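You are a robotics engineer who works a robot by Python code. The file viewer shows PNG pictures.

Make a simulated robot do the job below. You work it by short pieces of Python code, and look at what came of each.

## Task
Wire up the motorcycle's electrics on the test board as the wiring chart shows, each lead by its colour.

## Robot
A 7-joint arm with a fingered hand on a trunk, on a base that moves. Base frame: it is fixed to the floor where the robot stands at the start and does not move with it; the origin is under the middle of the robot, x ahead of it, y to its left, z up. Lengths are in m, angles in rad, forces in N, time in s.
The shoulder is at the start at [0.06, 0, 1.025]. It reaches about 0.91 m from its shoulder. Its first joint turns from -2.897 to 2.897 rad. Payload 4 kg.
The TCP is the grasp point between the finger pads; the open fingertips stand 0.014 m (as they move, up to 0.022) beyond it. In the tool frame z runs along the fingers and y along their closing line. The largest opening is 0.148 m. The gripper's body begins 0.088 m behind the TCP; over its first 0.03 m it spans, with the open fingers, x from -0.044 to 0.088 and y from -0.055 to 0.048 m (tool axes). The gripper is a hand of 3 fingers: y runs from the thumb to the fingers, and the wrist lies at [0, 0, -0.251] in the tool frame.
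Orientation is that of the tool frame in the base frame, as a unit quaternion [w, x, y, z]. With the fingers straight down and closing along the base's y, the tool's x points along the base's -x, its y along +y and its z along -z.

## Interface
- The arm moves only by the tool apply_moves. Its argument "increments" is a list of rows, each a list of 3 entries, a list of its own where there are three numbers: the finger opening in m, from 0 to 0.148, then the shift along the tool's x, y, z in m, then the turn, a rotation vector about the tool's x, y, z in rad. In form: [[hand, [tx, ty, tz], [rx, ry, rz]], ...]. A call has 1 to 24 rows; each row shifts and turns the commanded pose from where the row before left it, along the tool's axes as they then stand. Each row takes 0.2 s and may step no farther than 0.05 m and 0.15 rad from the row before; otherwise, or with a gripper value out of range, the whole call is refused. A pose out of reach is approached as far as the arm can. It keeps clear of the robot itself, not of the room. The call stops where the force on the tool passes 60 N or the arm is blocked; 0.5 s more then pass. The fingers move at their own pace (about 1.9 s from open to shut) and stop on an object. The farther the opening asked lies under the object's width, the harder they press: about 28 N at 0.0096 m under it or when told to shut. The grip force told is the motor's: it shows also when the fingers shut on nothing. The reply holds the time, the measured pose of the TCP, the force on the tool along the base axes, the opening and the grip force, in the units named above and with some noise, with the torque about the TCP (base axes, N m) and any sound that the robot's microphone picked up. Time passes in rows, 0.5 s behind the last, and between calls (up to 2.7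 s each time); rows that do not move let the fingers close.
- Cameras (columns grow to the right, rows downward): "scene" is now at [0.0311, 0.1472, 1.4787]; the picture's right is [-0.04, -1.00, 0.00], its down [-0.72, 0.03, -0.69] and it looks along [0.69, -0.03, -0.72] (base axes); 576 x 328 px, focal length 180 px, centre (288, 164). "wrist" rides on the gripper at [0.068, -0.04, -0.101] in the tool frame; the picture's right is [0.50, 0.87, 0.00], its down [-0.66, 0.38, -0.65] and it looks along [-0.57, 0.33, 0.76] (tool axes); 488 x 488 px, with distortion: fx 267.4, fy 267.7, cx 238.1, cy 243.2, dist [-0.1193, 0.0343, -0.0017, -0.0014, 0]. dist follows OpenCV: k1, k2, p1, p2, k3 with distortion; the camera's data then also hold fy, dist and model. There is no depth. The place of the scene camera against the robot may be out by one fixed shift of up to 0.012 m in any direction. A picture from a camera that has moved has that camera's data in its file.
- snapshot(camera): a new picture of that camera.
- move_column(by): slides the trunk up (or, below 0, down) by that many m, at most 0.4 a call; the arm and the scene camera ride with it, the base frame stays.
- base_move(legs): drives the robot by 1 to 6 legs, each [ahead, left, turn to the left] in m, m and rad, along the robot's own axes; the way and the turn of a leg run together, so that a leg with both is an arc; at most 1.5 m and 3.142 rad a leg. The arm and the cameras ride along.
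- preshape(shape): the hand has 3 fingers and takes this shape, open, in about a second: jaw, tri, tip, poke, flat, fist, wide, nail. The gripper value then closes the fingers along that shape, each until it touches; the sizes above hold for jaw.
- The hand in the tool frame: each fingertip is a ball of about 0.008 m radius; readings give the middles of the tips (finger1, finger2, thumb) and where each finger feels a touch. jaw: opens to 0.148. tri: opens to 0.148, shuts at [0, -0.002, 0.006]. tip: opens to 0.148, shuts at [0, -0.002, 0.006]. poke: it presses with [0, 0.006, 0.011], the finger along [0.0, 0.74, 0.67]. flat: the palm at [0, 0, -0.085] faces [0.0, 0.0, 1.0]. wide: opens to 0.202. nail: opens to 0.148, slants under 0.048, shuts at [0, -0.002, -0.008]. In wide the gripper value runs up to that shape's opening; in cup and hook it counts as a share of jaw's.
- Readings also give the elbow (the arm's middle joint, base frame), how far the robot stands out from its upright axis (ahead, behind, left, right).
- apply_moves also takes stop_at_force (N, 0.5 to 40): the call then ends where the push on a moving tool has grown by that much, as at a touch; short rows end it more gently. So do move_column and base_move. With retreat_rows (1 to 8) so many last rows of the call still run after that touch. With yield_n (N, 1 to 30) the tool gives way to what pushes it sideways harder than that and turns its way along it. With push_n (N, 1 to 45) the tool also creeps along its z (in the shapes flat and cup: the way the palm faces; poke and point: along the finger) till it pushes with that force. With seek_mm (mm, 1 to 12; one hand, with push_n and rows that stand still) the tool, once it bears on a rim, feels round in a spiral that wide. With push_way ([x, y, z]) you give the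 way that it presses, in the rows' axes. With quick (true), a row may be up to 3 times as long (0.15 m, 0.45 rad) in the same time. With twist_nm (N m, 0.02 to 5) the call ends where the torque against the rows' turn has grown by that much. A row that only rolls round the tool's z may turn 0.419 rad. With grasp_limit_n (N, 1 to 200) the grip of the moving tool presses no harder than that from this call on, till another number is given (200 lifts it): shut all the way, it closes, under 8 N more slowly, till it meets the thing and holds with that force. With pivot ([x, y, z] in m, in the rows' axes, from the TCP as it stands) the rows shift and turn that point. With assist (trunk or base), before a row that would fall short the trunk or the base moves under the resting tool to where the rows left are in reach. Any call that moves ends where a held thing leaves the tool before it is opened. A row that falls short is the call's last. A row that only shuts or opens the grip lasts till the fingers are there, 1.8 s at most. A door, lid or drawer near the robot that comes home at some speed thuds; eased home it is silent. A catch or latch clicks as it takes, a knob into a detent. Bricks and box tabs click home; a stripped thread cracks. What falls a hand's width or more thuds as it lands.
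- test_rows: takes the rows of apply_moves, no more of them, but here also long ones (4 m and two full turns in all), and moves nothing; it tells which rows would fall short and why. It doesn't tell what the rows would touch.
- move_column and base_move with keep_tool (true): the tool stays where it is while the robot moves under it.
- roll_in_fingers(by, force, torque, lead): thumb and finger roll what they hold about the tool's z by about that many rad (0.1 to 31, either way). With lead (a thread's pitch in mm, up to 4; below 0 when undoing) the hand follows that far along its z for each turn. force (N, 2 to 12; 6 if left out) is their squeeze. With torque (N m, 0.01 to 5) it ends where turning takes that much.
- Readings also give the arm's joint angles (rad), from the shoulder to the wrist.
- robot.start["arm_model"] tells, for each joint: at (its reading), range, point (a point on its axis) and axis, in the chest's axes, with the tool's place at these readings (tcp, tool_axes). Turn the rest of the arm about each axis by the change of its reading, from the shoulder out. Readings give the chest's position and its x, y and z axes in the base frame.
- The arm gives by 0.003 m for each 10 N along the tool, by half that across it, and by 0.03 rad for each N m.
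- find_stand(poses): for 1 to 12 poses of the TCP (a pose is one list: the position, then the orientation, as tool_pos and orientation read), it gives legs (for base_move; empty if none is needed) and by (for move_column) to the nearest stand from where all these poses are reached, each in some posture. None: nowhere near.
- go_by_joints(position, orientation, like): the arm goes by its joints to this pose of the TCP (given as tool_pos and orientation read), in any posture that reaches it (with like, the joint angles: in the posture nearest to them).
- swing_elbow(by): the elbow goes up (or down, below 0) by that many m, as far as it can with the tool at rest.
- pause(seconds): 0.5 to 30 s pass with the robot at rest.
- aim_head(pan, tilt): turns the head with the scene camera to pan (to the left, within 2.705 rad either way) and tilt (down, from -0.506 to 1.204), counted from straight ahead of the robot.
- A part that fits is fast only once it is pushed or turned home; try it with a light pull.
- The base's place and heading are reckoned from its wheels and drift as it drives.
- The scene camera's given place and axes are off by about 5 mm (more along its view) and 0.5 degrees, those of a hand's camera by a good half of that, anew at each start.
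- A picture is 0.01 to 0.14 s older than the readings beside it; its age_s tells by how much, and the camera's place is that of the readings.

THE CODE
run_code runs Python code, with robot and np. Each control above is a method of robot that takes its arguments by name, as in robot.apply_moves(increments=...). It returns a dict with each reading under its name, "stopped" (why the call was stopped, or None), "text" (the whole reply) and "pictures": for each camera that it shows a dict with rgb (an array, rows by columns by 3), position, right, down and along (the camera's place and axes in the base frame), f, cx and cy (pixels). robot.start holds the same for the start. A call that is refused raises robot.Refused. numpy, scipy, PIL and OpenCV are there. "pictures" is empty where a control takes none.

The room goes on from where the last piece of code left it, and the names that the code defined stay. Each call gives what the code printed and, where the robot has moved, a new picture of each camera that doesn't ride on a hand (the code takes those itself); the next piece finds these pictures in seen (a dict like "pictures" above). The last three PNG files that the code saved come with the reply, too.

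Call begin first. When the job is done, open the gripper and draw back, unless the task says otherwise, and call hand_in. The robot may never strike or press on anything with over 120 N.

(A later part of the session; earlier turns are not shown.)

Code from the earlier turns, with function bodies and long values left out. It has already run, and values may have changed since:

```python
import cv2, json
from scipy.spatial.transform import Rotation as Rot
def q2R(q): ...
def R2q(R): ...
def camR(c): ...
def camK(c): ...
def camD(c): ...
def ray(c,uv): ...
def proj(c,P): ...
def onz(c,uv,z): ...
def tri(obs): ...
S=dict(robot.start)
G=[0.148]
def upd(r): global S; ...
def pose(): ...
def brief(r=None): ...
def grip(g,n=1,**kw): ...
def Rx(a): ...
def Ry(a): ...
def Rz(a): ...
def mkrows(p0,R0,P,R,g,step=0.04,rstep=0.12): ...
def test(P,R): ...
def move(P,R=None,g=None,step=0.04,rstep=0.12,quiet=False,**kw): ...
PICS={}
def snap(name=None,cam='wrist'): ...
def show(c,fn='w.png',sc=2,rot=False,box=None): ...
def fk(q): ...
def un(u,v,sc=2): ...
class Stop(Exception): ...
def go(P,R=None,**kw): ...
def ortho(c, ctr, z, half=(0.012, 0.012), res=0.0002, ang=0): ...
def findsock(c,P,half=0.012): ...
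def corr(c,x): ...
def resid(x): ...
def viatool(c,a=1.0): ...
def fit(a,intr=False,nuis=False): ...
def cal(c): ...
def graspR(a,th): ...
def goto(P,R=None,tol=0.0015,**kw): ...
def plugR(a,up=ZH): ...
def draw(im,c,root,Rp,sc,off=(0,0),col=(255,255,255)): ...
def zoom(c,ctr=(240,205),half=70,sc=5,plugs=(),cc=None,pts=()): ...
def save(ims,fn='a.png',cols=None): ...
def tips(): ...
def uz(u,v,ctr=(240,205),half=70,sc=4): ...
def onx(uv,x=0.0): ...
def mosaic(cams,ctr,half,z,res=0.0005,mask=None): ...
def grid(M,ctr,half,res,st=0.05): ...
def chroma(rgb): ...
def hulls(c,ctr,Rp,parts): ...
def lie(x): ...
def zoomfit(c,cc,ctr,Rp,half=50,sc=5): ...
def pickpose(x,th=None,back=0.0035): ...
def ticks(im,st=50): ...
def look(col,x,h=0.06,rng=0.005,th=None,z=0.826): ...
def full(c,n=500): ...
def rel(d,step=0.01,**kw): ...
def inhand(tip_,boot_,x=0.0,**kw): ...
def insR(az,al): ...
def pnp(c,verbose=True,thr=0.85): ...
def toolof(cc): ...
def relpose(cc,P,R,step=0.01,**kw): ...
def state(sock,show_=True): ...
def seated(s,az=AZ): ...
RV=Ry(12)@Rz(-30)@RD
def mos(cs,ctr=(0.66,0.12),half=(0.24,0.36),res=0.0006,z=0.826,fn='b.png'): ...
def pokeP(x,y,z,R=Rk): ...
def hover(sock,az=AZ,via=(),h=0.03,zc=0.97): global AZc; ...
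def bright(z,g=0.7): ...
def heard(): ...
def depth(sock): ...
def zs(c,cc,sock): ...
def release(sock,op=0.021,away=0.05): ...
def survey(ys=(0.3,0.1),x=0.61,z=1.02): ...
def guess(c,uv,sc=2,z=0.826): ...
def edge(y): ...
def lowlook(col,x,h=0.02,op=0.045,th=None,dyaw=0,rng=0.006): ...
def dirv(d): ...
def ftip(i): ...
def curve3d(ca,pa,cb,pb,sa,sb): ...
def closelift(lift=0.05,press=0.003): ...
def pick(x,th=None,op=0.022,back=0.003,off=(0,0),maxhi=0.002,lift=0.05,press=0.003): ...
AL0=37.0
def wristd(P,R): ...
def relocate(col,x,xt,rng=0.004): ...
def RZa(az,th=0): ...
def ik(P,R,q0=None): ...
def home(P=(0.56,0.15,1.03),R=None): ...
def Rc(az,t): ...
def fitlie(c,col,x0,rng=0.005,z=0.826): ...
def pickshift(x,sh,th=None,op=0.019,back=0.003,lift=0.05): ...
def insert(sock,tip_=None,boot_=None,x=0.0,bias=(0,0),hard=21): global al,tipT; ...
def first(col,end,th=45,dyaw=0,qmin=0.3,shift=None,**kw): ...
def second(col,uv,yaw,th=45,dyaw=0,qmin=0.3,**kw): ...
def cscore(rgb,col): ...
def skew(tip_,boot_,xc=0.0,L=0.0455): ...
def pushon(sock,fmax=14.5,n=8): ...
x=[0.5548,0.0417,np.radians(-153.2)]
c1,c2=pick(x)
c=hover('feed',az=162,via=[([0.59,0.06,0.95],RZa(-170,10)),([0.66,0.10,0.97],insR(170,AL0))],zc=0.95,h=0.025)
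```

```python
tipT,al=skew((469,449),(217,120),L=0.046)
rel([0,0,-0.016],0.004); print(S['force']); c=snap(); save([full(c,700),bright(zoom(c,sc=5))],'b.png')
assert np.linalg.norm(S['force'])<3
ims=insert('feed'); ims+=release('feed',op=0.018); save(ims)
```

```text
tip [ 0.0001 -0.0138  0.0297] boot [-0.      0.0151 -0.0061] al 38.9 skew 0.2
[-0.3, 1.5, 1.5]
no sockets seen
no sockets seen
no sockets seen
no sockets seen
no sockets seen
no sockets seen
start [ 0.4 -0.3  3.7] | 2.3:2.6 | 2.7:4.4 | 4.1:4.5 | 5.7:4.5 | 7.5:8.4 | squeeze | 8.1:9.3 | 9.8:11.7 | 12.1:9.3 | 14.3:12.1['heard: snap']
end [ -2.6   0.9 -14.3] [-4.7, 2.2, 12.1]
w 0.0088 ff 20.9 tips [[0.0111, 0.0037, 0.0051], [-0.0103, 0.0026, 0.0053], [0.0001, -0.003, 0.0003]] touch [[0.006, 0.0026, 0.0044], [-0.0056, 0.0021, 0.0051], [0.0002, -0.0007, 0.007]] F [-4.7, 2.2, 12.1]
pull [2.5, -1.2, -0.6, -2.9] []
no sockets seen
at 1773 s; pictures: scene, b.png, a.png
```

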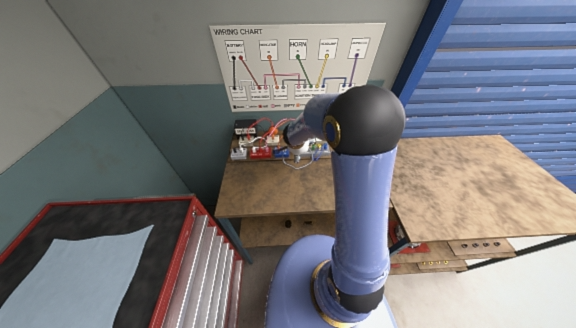

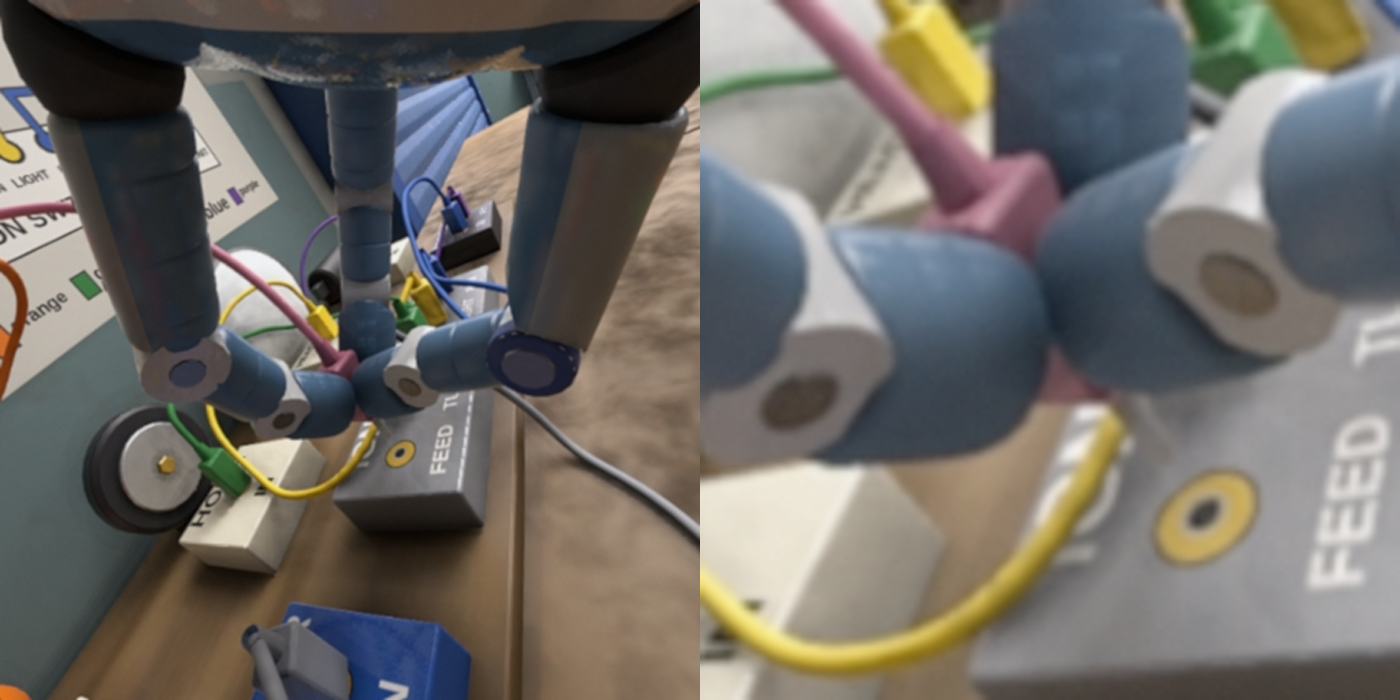

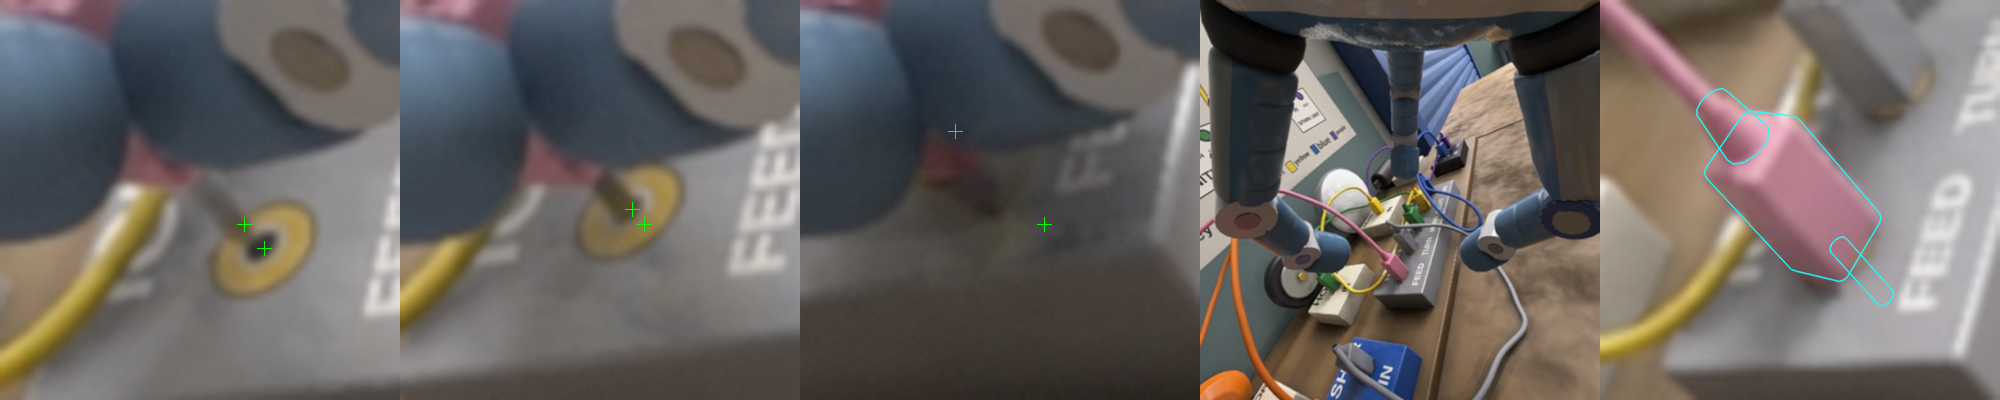

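```python
rel([-0.07,0,0.03],0.012); print(S['force'])
cs=survey((0.30,0.12,-0.06),x=0.62,z=1.02)
def crop(c,box,sc=4):
    im=np.ascontiguousarray(np.rot90(c['rgb'],2)); x0,y0,x1,y1=box
    return cv2.resize(im[y0:y1,x0:x1],None,fx=sc,fy=sc,interpolation=cv2.INTER_CUBIC)
for i,c in enumerate(cs): save([bright(crop(c,(90,70,410,290),4),0.8)],'f%d.png'%i)
```

```text
[-0.2, 0.0, -0.4]
at 1785 s; pictures: scene, f0.png, f1.png, f2.png
```

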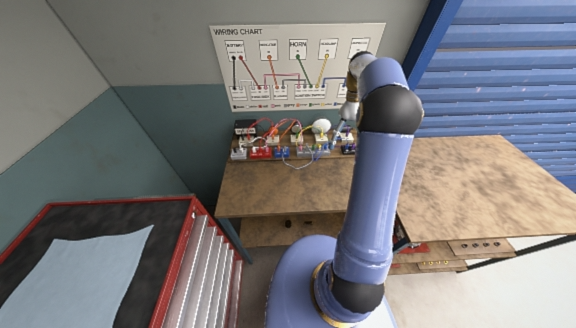

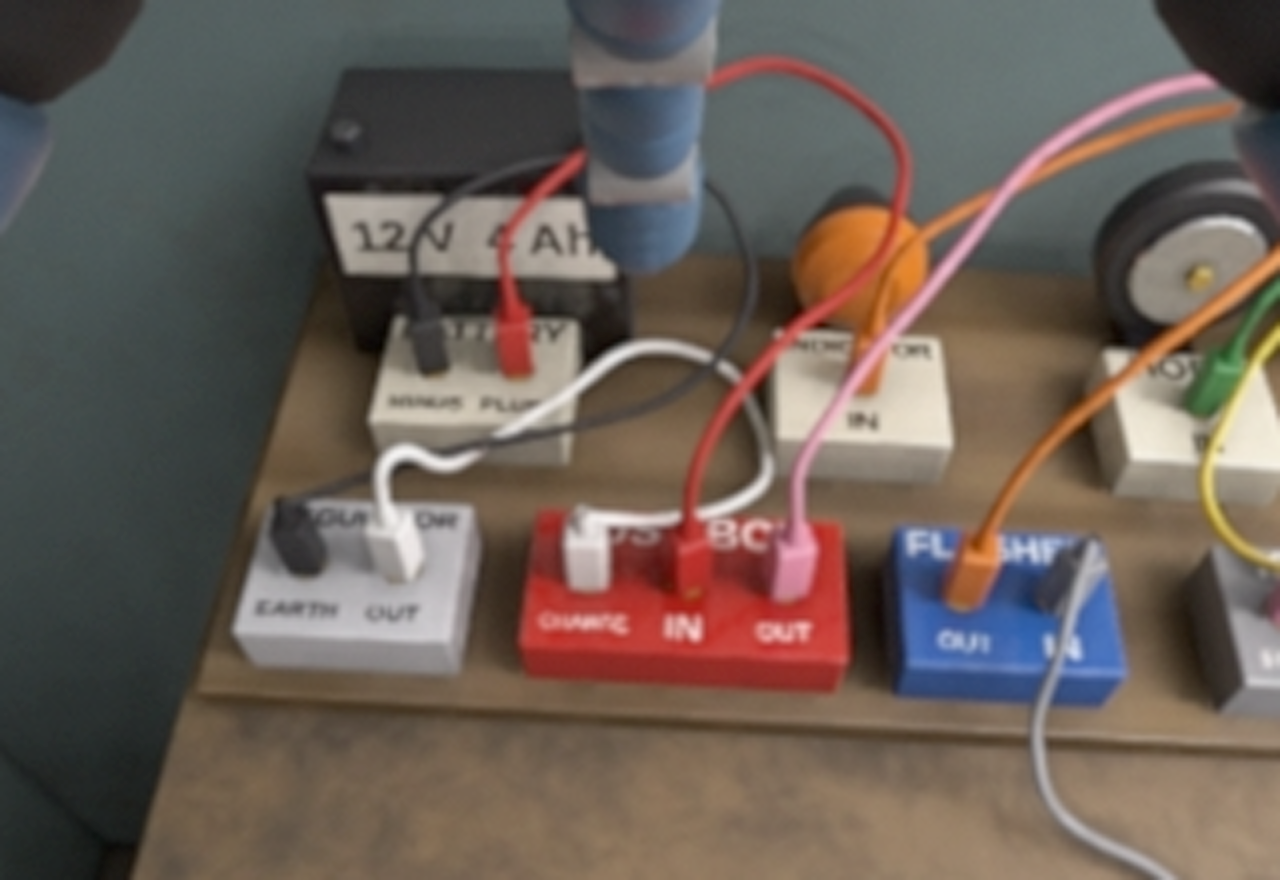

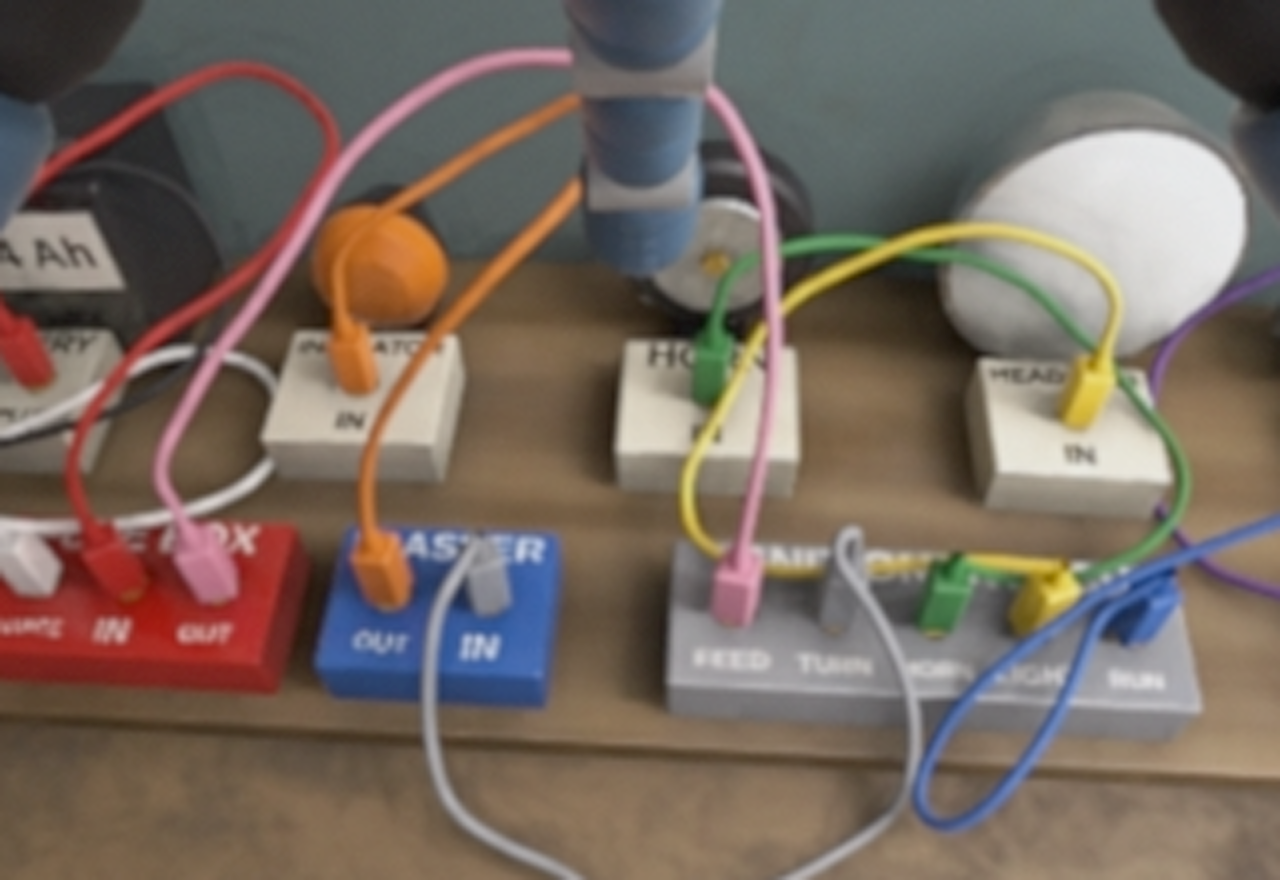

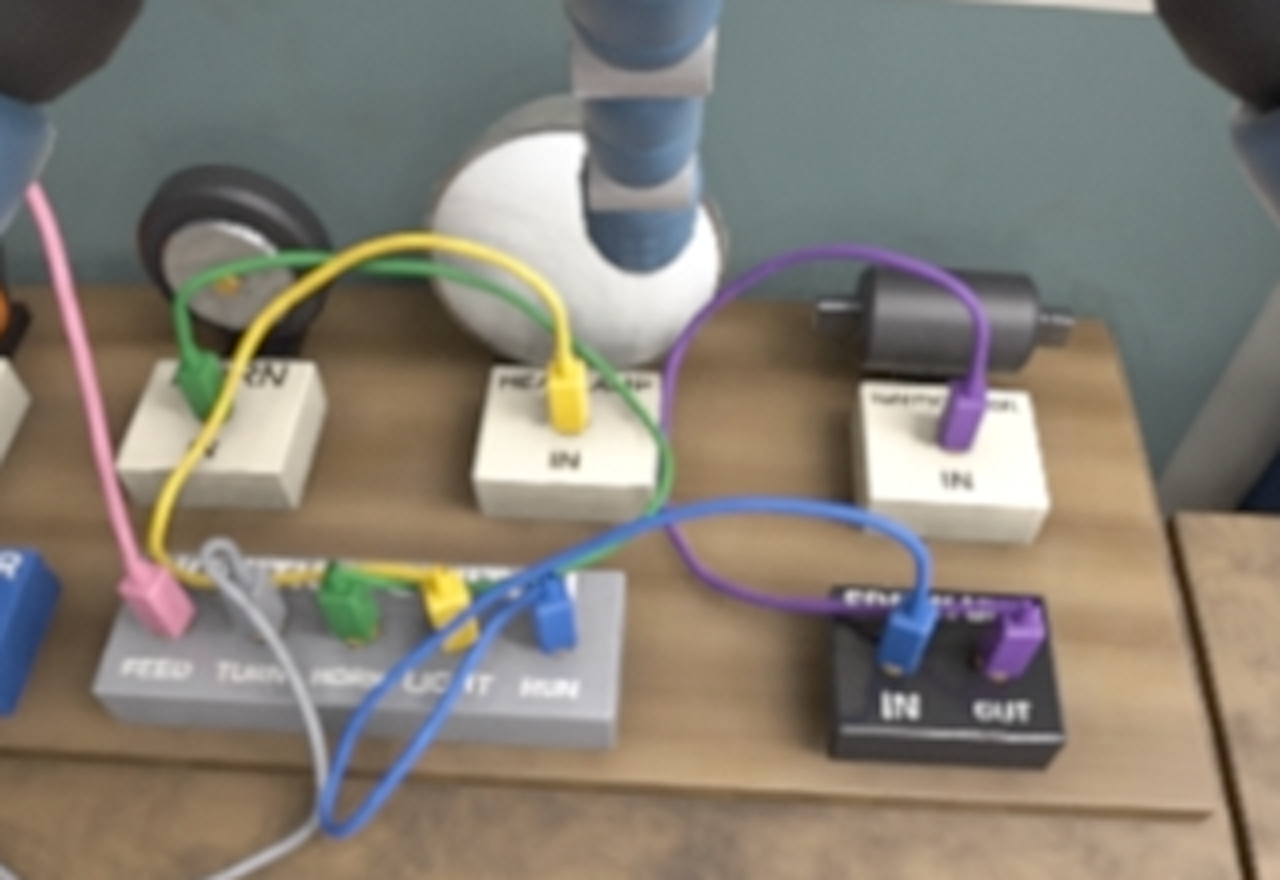

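```python
Ry_=lambda a: Rot.from_rotvec([0,np.radians(a),0]).as_matrix()
RL=Ry_(-22)@RV
print(RL[:,2])
go([0.58,-0.06,0.99],RV,quiet=True)
low=[]
for i,y in enumerate((-0.10,0.04,0.19,0.32)):
    go([0.585,y,0.915],RL,g=0.148,step=0.025,quiet=True); upd(robot.pause(seconds=0.5)); low.append(snap('low%d'%i)); print(S['force'],low[-1]['position'])
save([full(c,480) for c in low],cols=2)
```

```text
[ 0.1736  0.     -0.9848]
[-0.2, -0.5, 0.4] [ 0.4902 -0.0975  1.0023]
[0.4, -0.3, -0.4] [0.4908 0.0406 1.0002]
[-0.5, 0.1, 0.0] [0.49   0.1883 1.0016]
[-0.5, -0.1, 0.1] [0.4902 0.3192 1.001 ]
at 1794 s; pictures: scene, a.png
```

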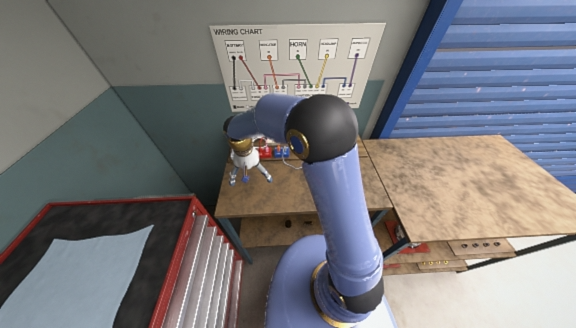

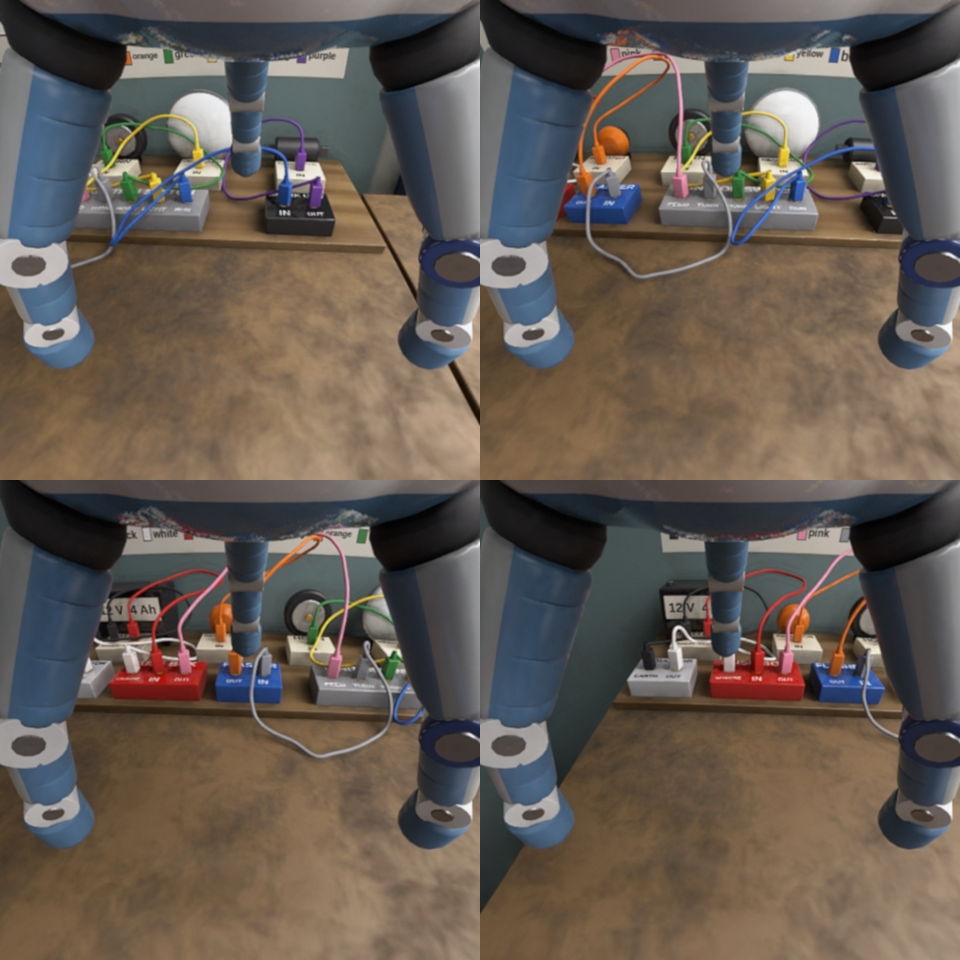

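```python
best={'minus':2,'plus':2,'ind':2,'horn':2,'head':0,'coil':0,'earth':3,'regout':3,'charge':2,'fin':2,'fout':3,'flout':3,'flin':1,'feed':1,'turn':1,'shorn':1,'light':1,'run':0,'spin':0,'spout':0}
ims=[]
for s,i in best.items():
    c=low[i]; im=bright(zoomfit(c,cal(c),*seated(s),half=22,sc=6),0.75).copy()
    cv2.putText(im,s,(4,20),cv2.FONT_HERSHEY_SIMPLEX,0.7,(255,255,255),2); ims.append(im)
save(ims,cols=5)
```

```text
at 1794 s; pictures: a.png
```

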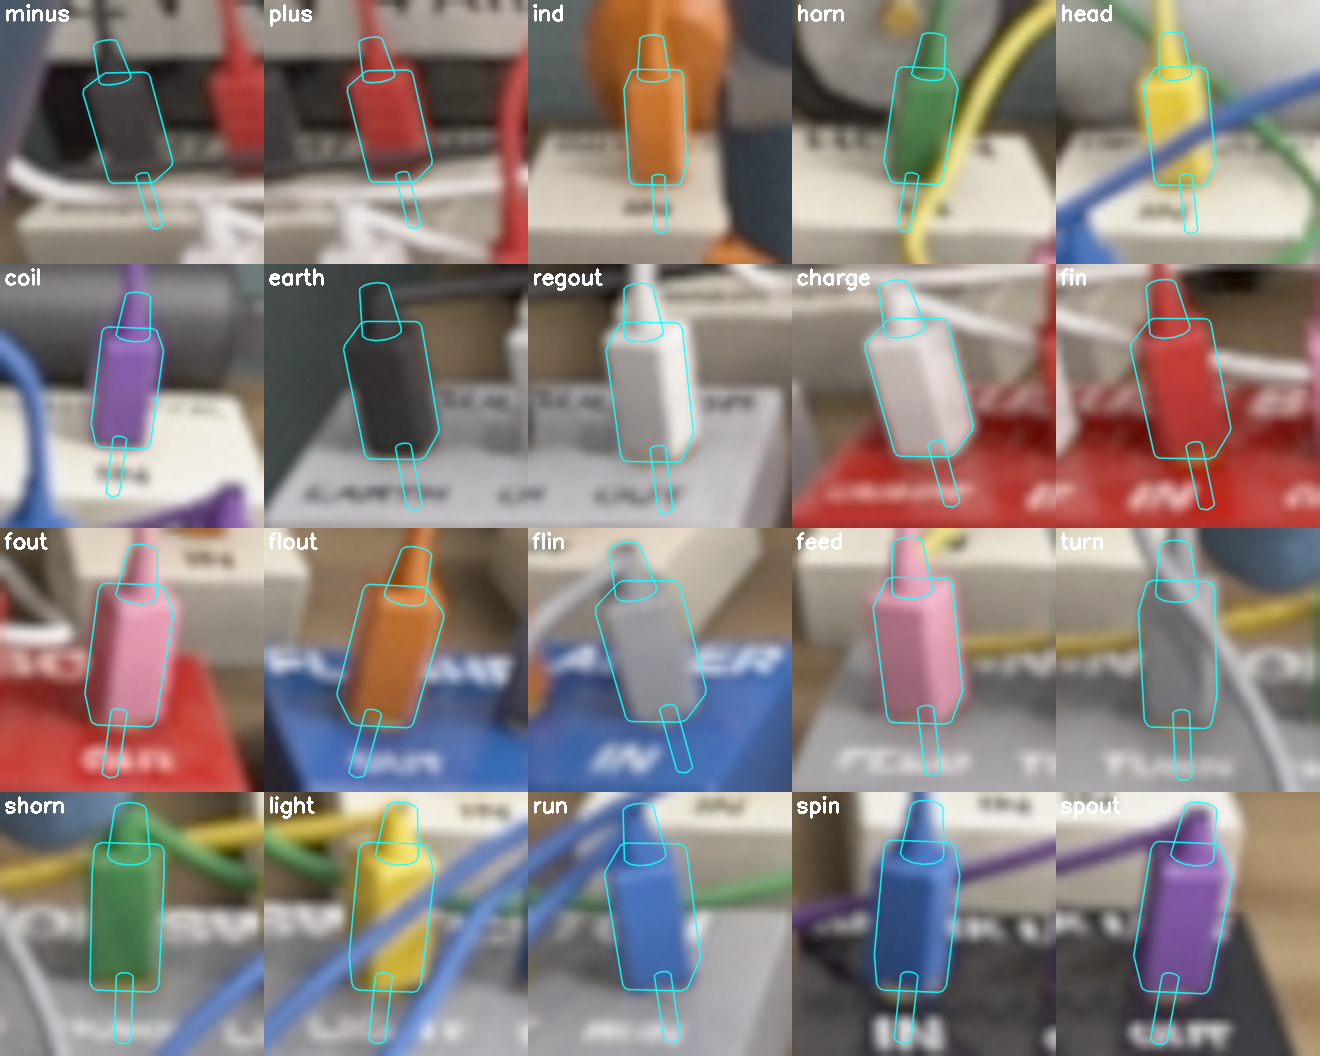

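```python
go([0.58,0.26,1.02],RL,quiet=True)
RC=Ry_(-55)@RV; ch=[]
for y in (0.24,0.0):
    go([0.68,y,1.14],RC,quiet=True)
    if not ch: upd(robot.preshape(shape='wide')); G[0]=0.2
    upd(robot.pause(seconds=0.5)); ch.append(snap())
upd(robot.preshape(shape='jaw')); G[0]=0.148
for i,c in enumerate(ch): save([full(c,1100)],'f%d.png'%i)
```

```text
at 1801 s; pictures: scene, f0.png, f1.png
```

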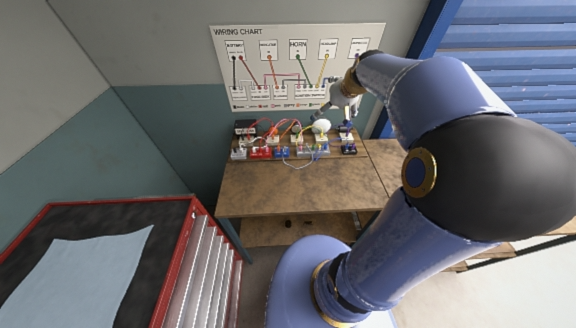

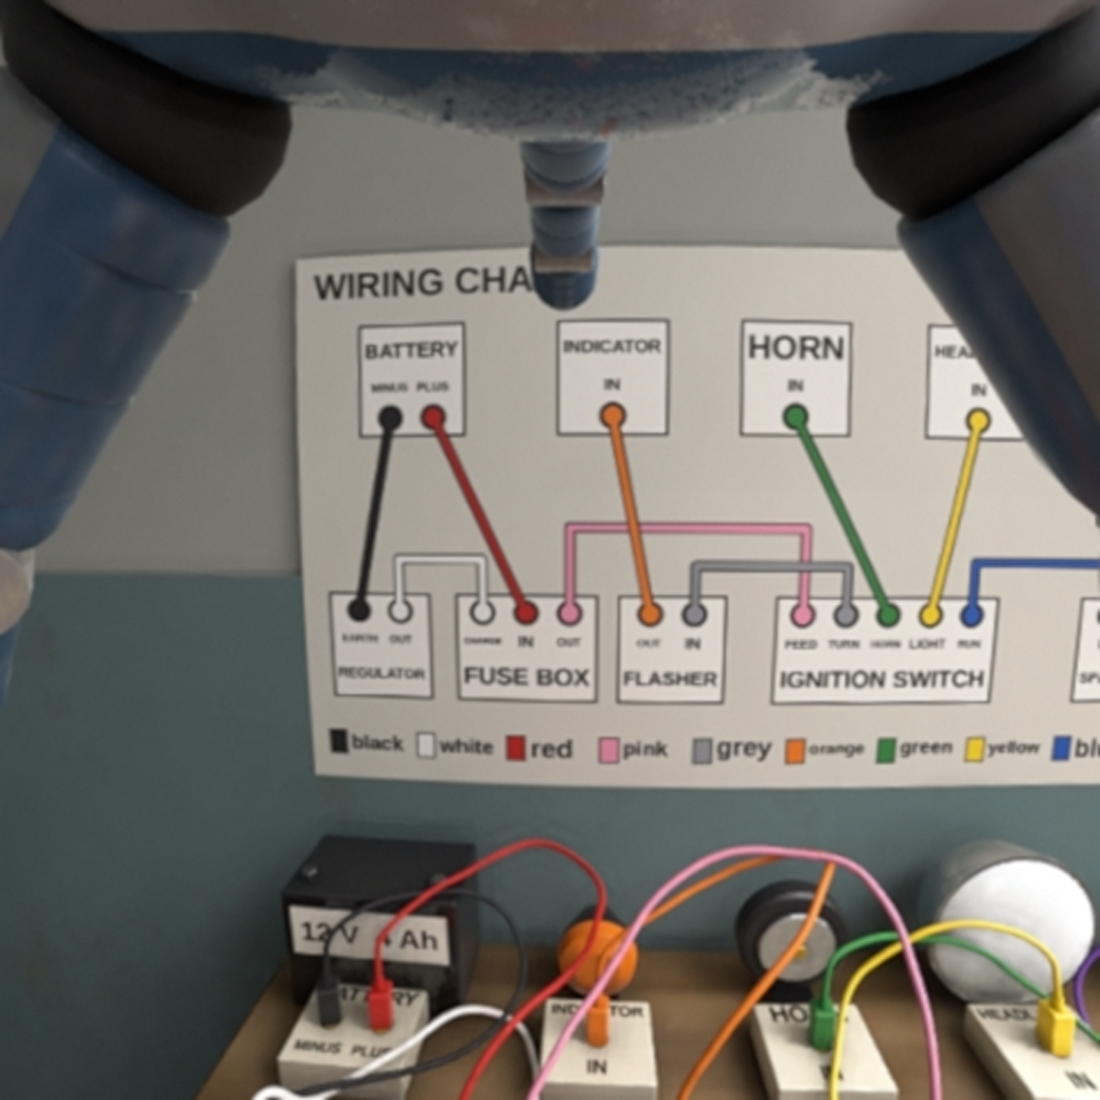

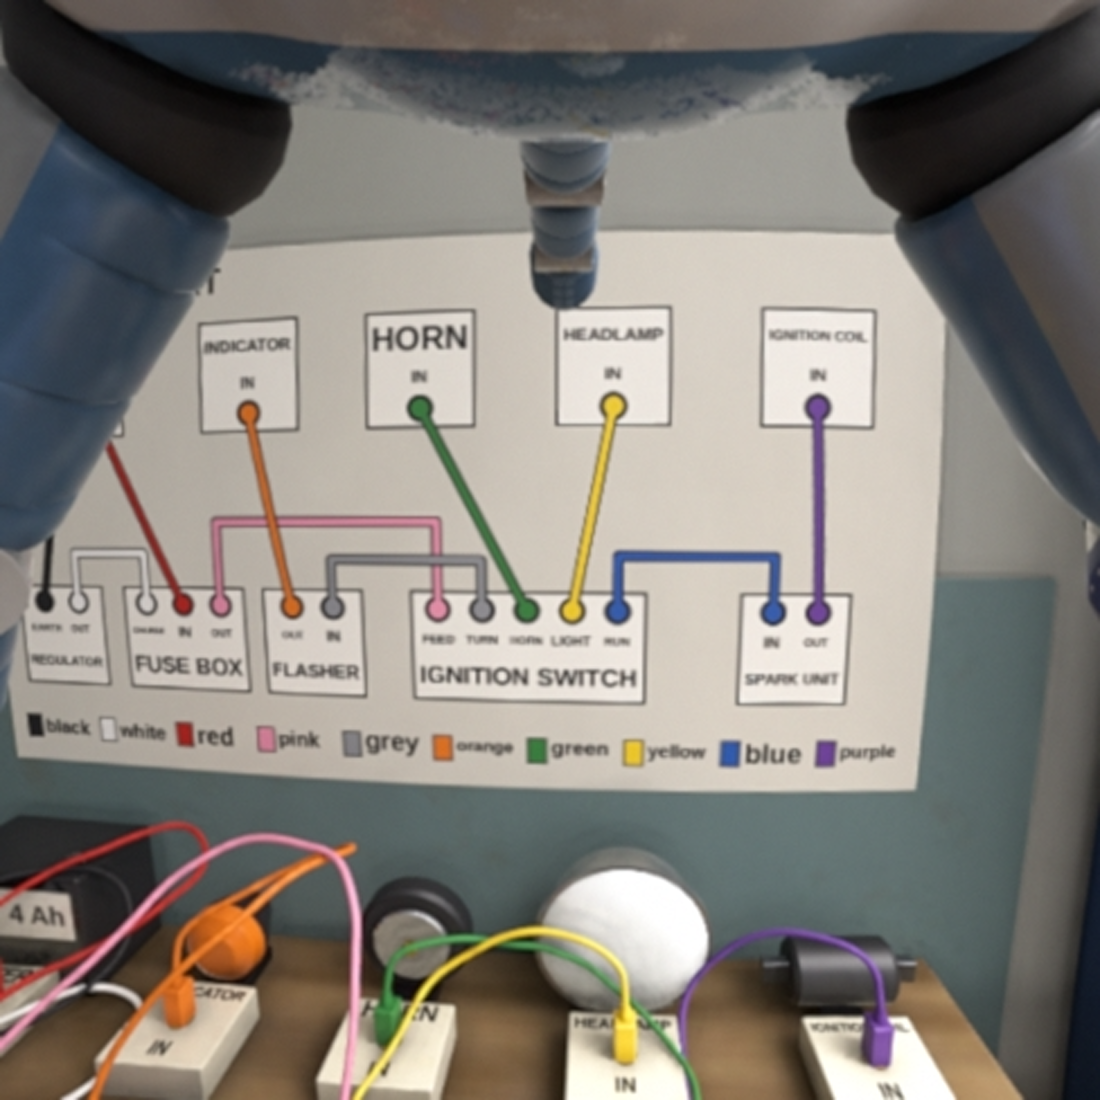

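```python
go([0.60,0.05,1.08],RL,quiet=True); go([0.52,0.10,1.06],RV,quiet=True)
upd(robot.pause(seconds=3)); print(S['tool_pos'],S['gripper_width'],S['mean force'],S.get('touch'),heard())
c=snap(); save([full(c,976)])
```

```text
[0.5199, 0.101, 1.0592] 0.1476 [0.0, -0.01, -0.01] None []
at 1807 s; pictures: scene, a.png
```

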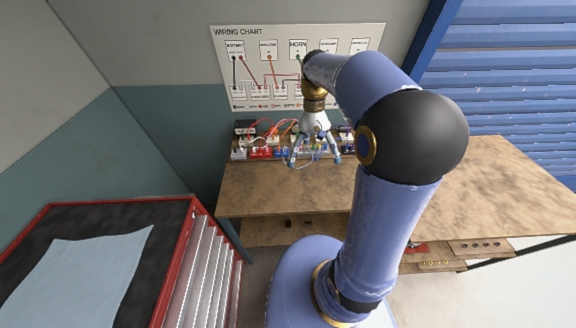

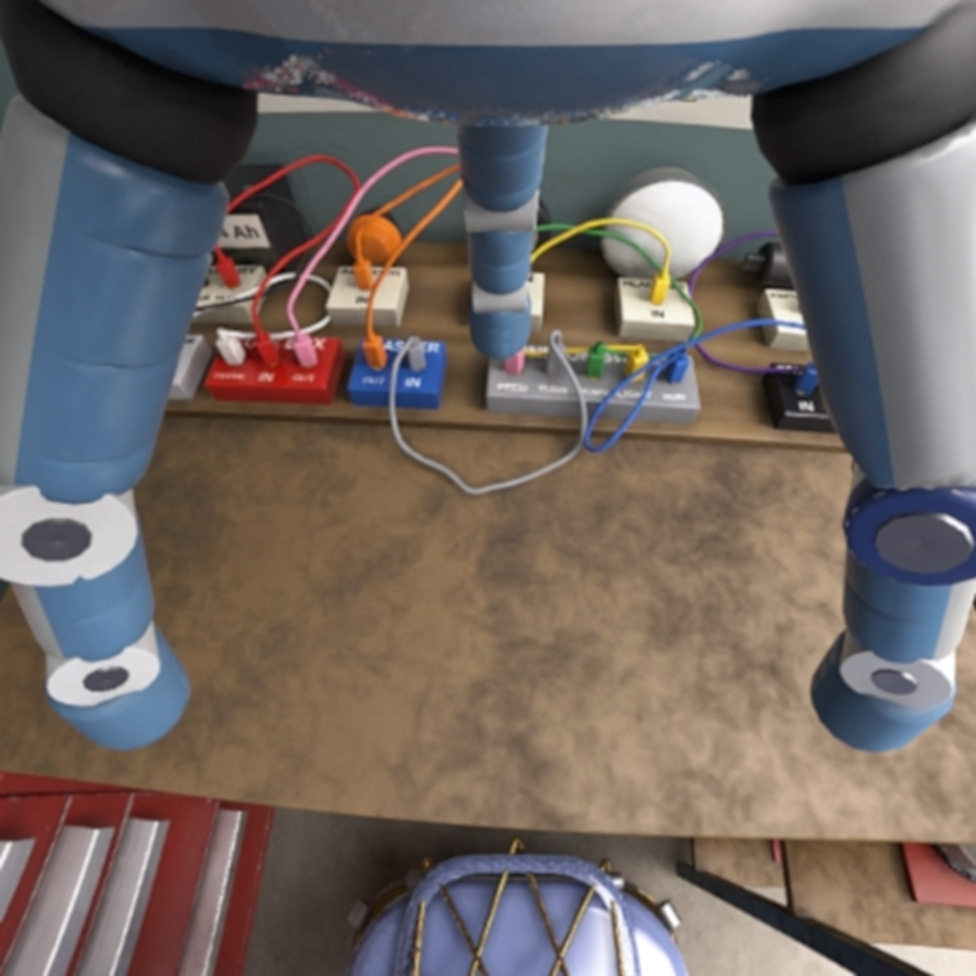

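Request:
hand_in()

```text
Handed in.
```

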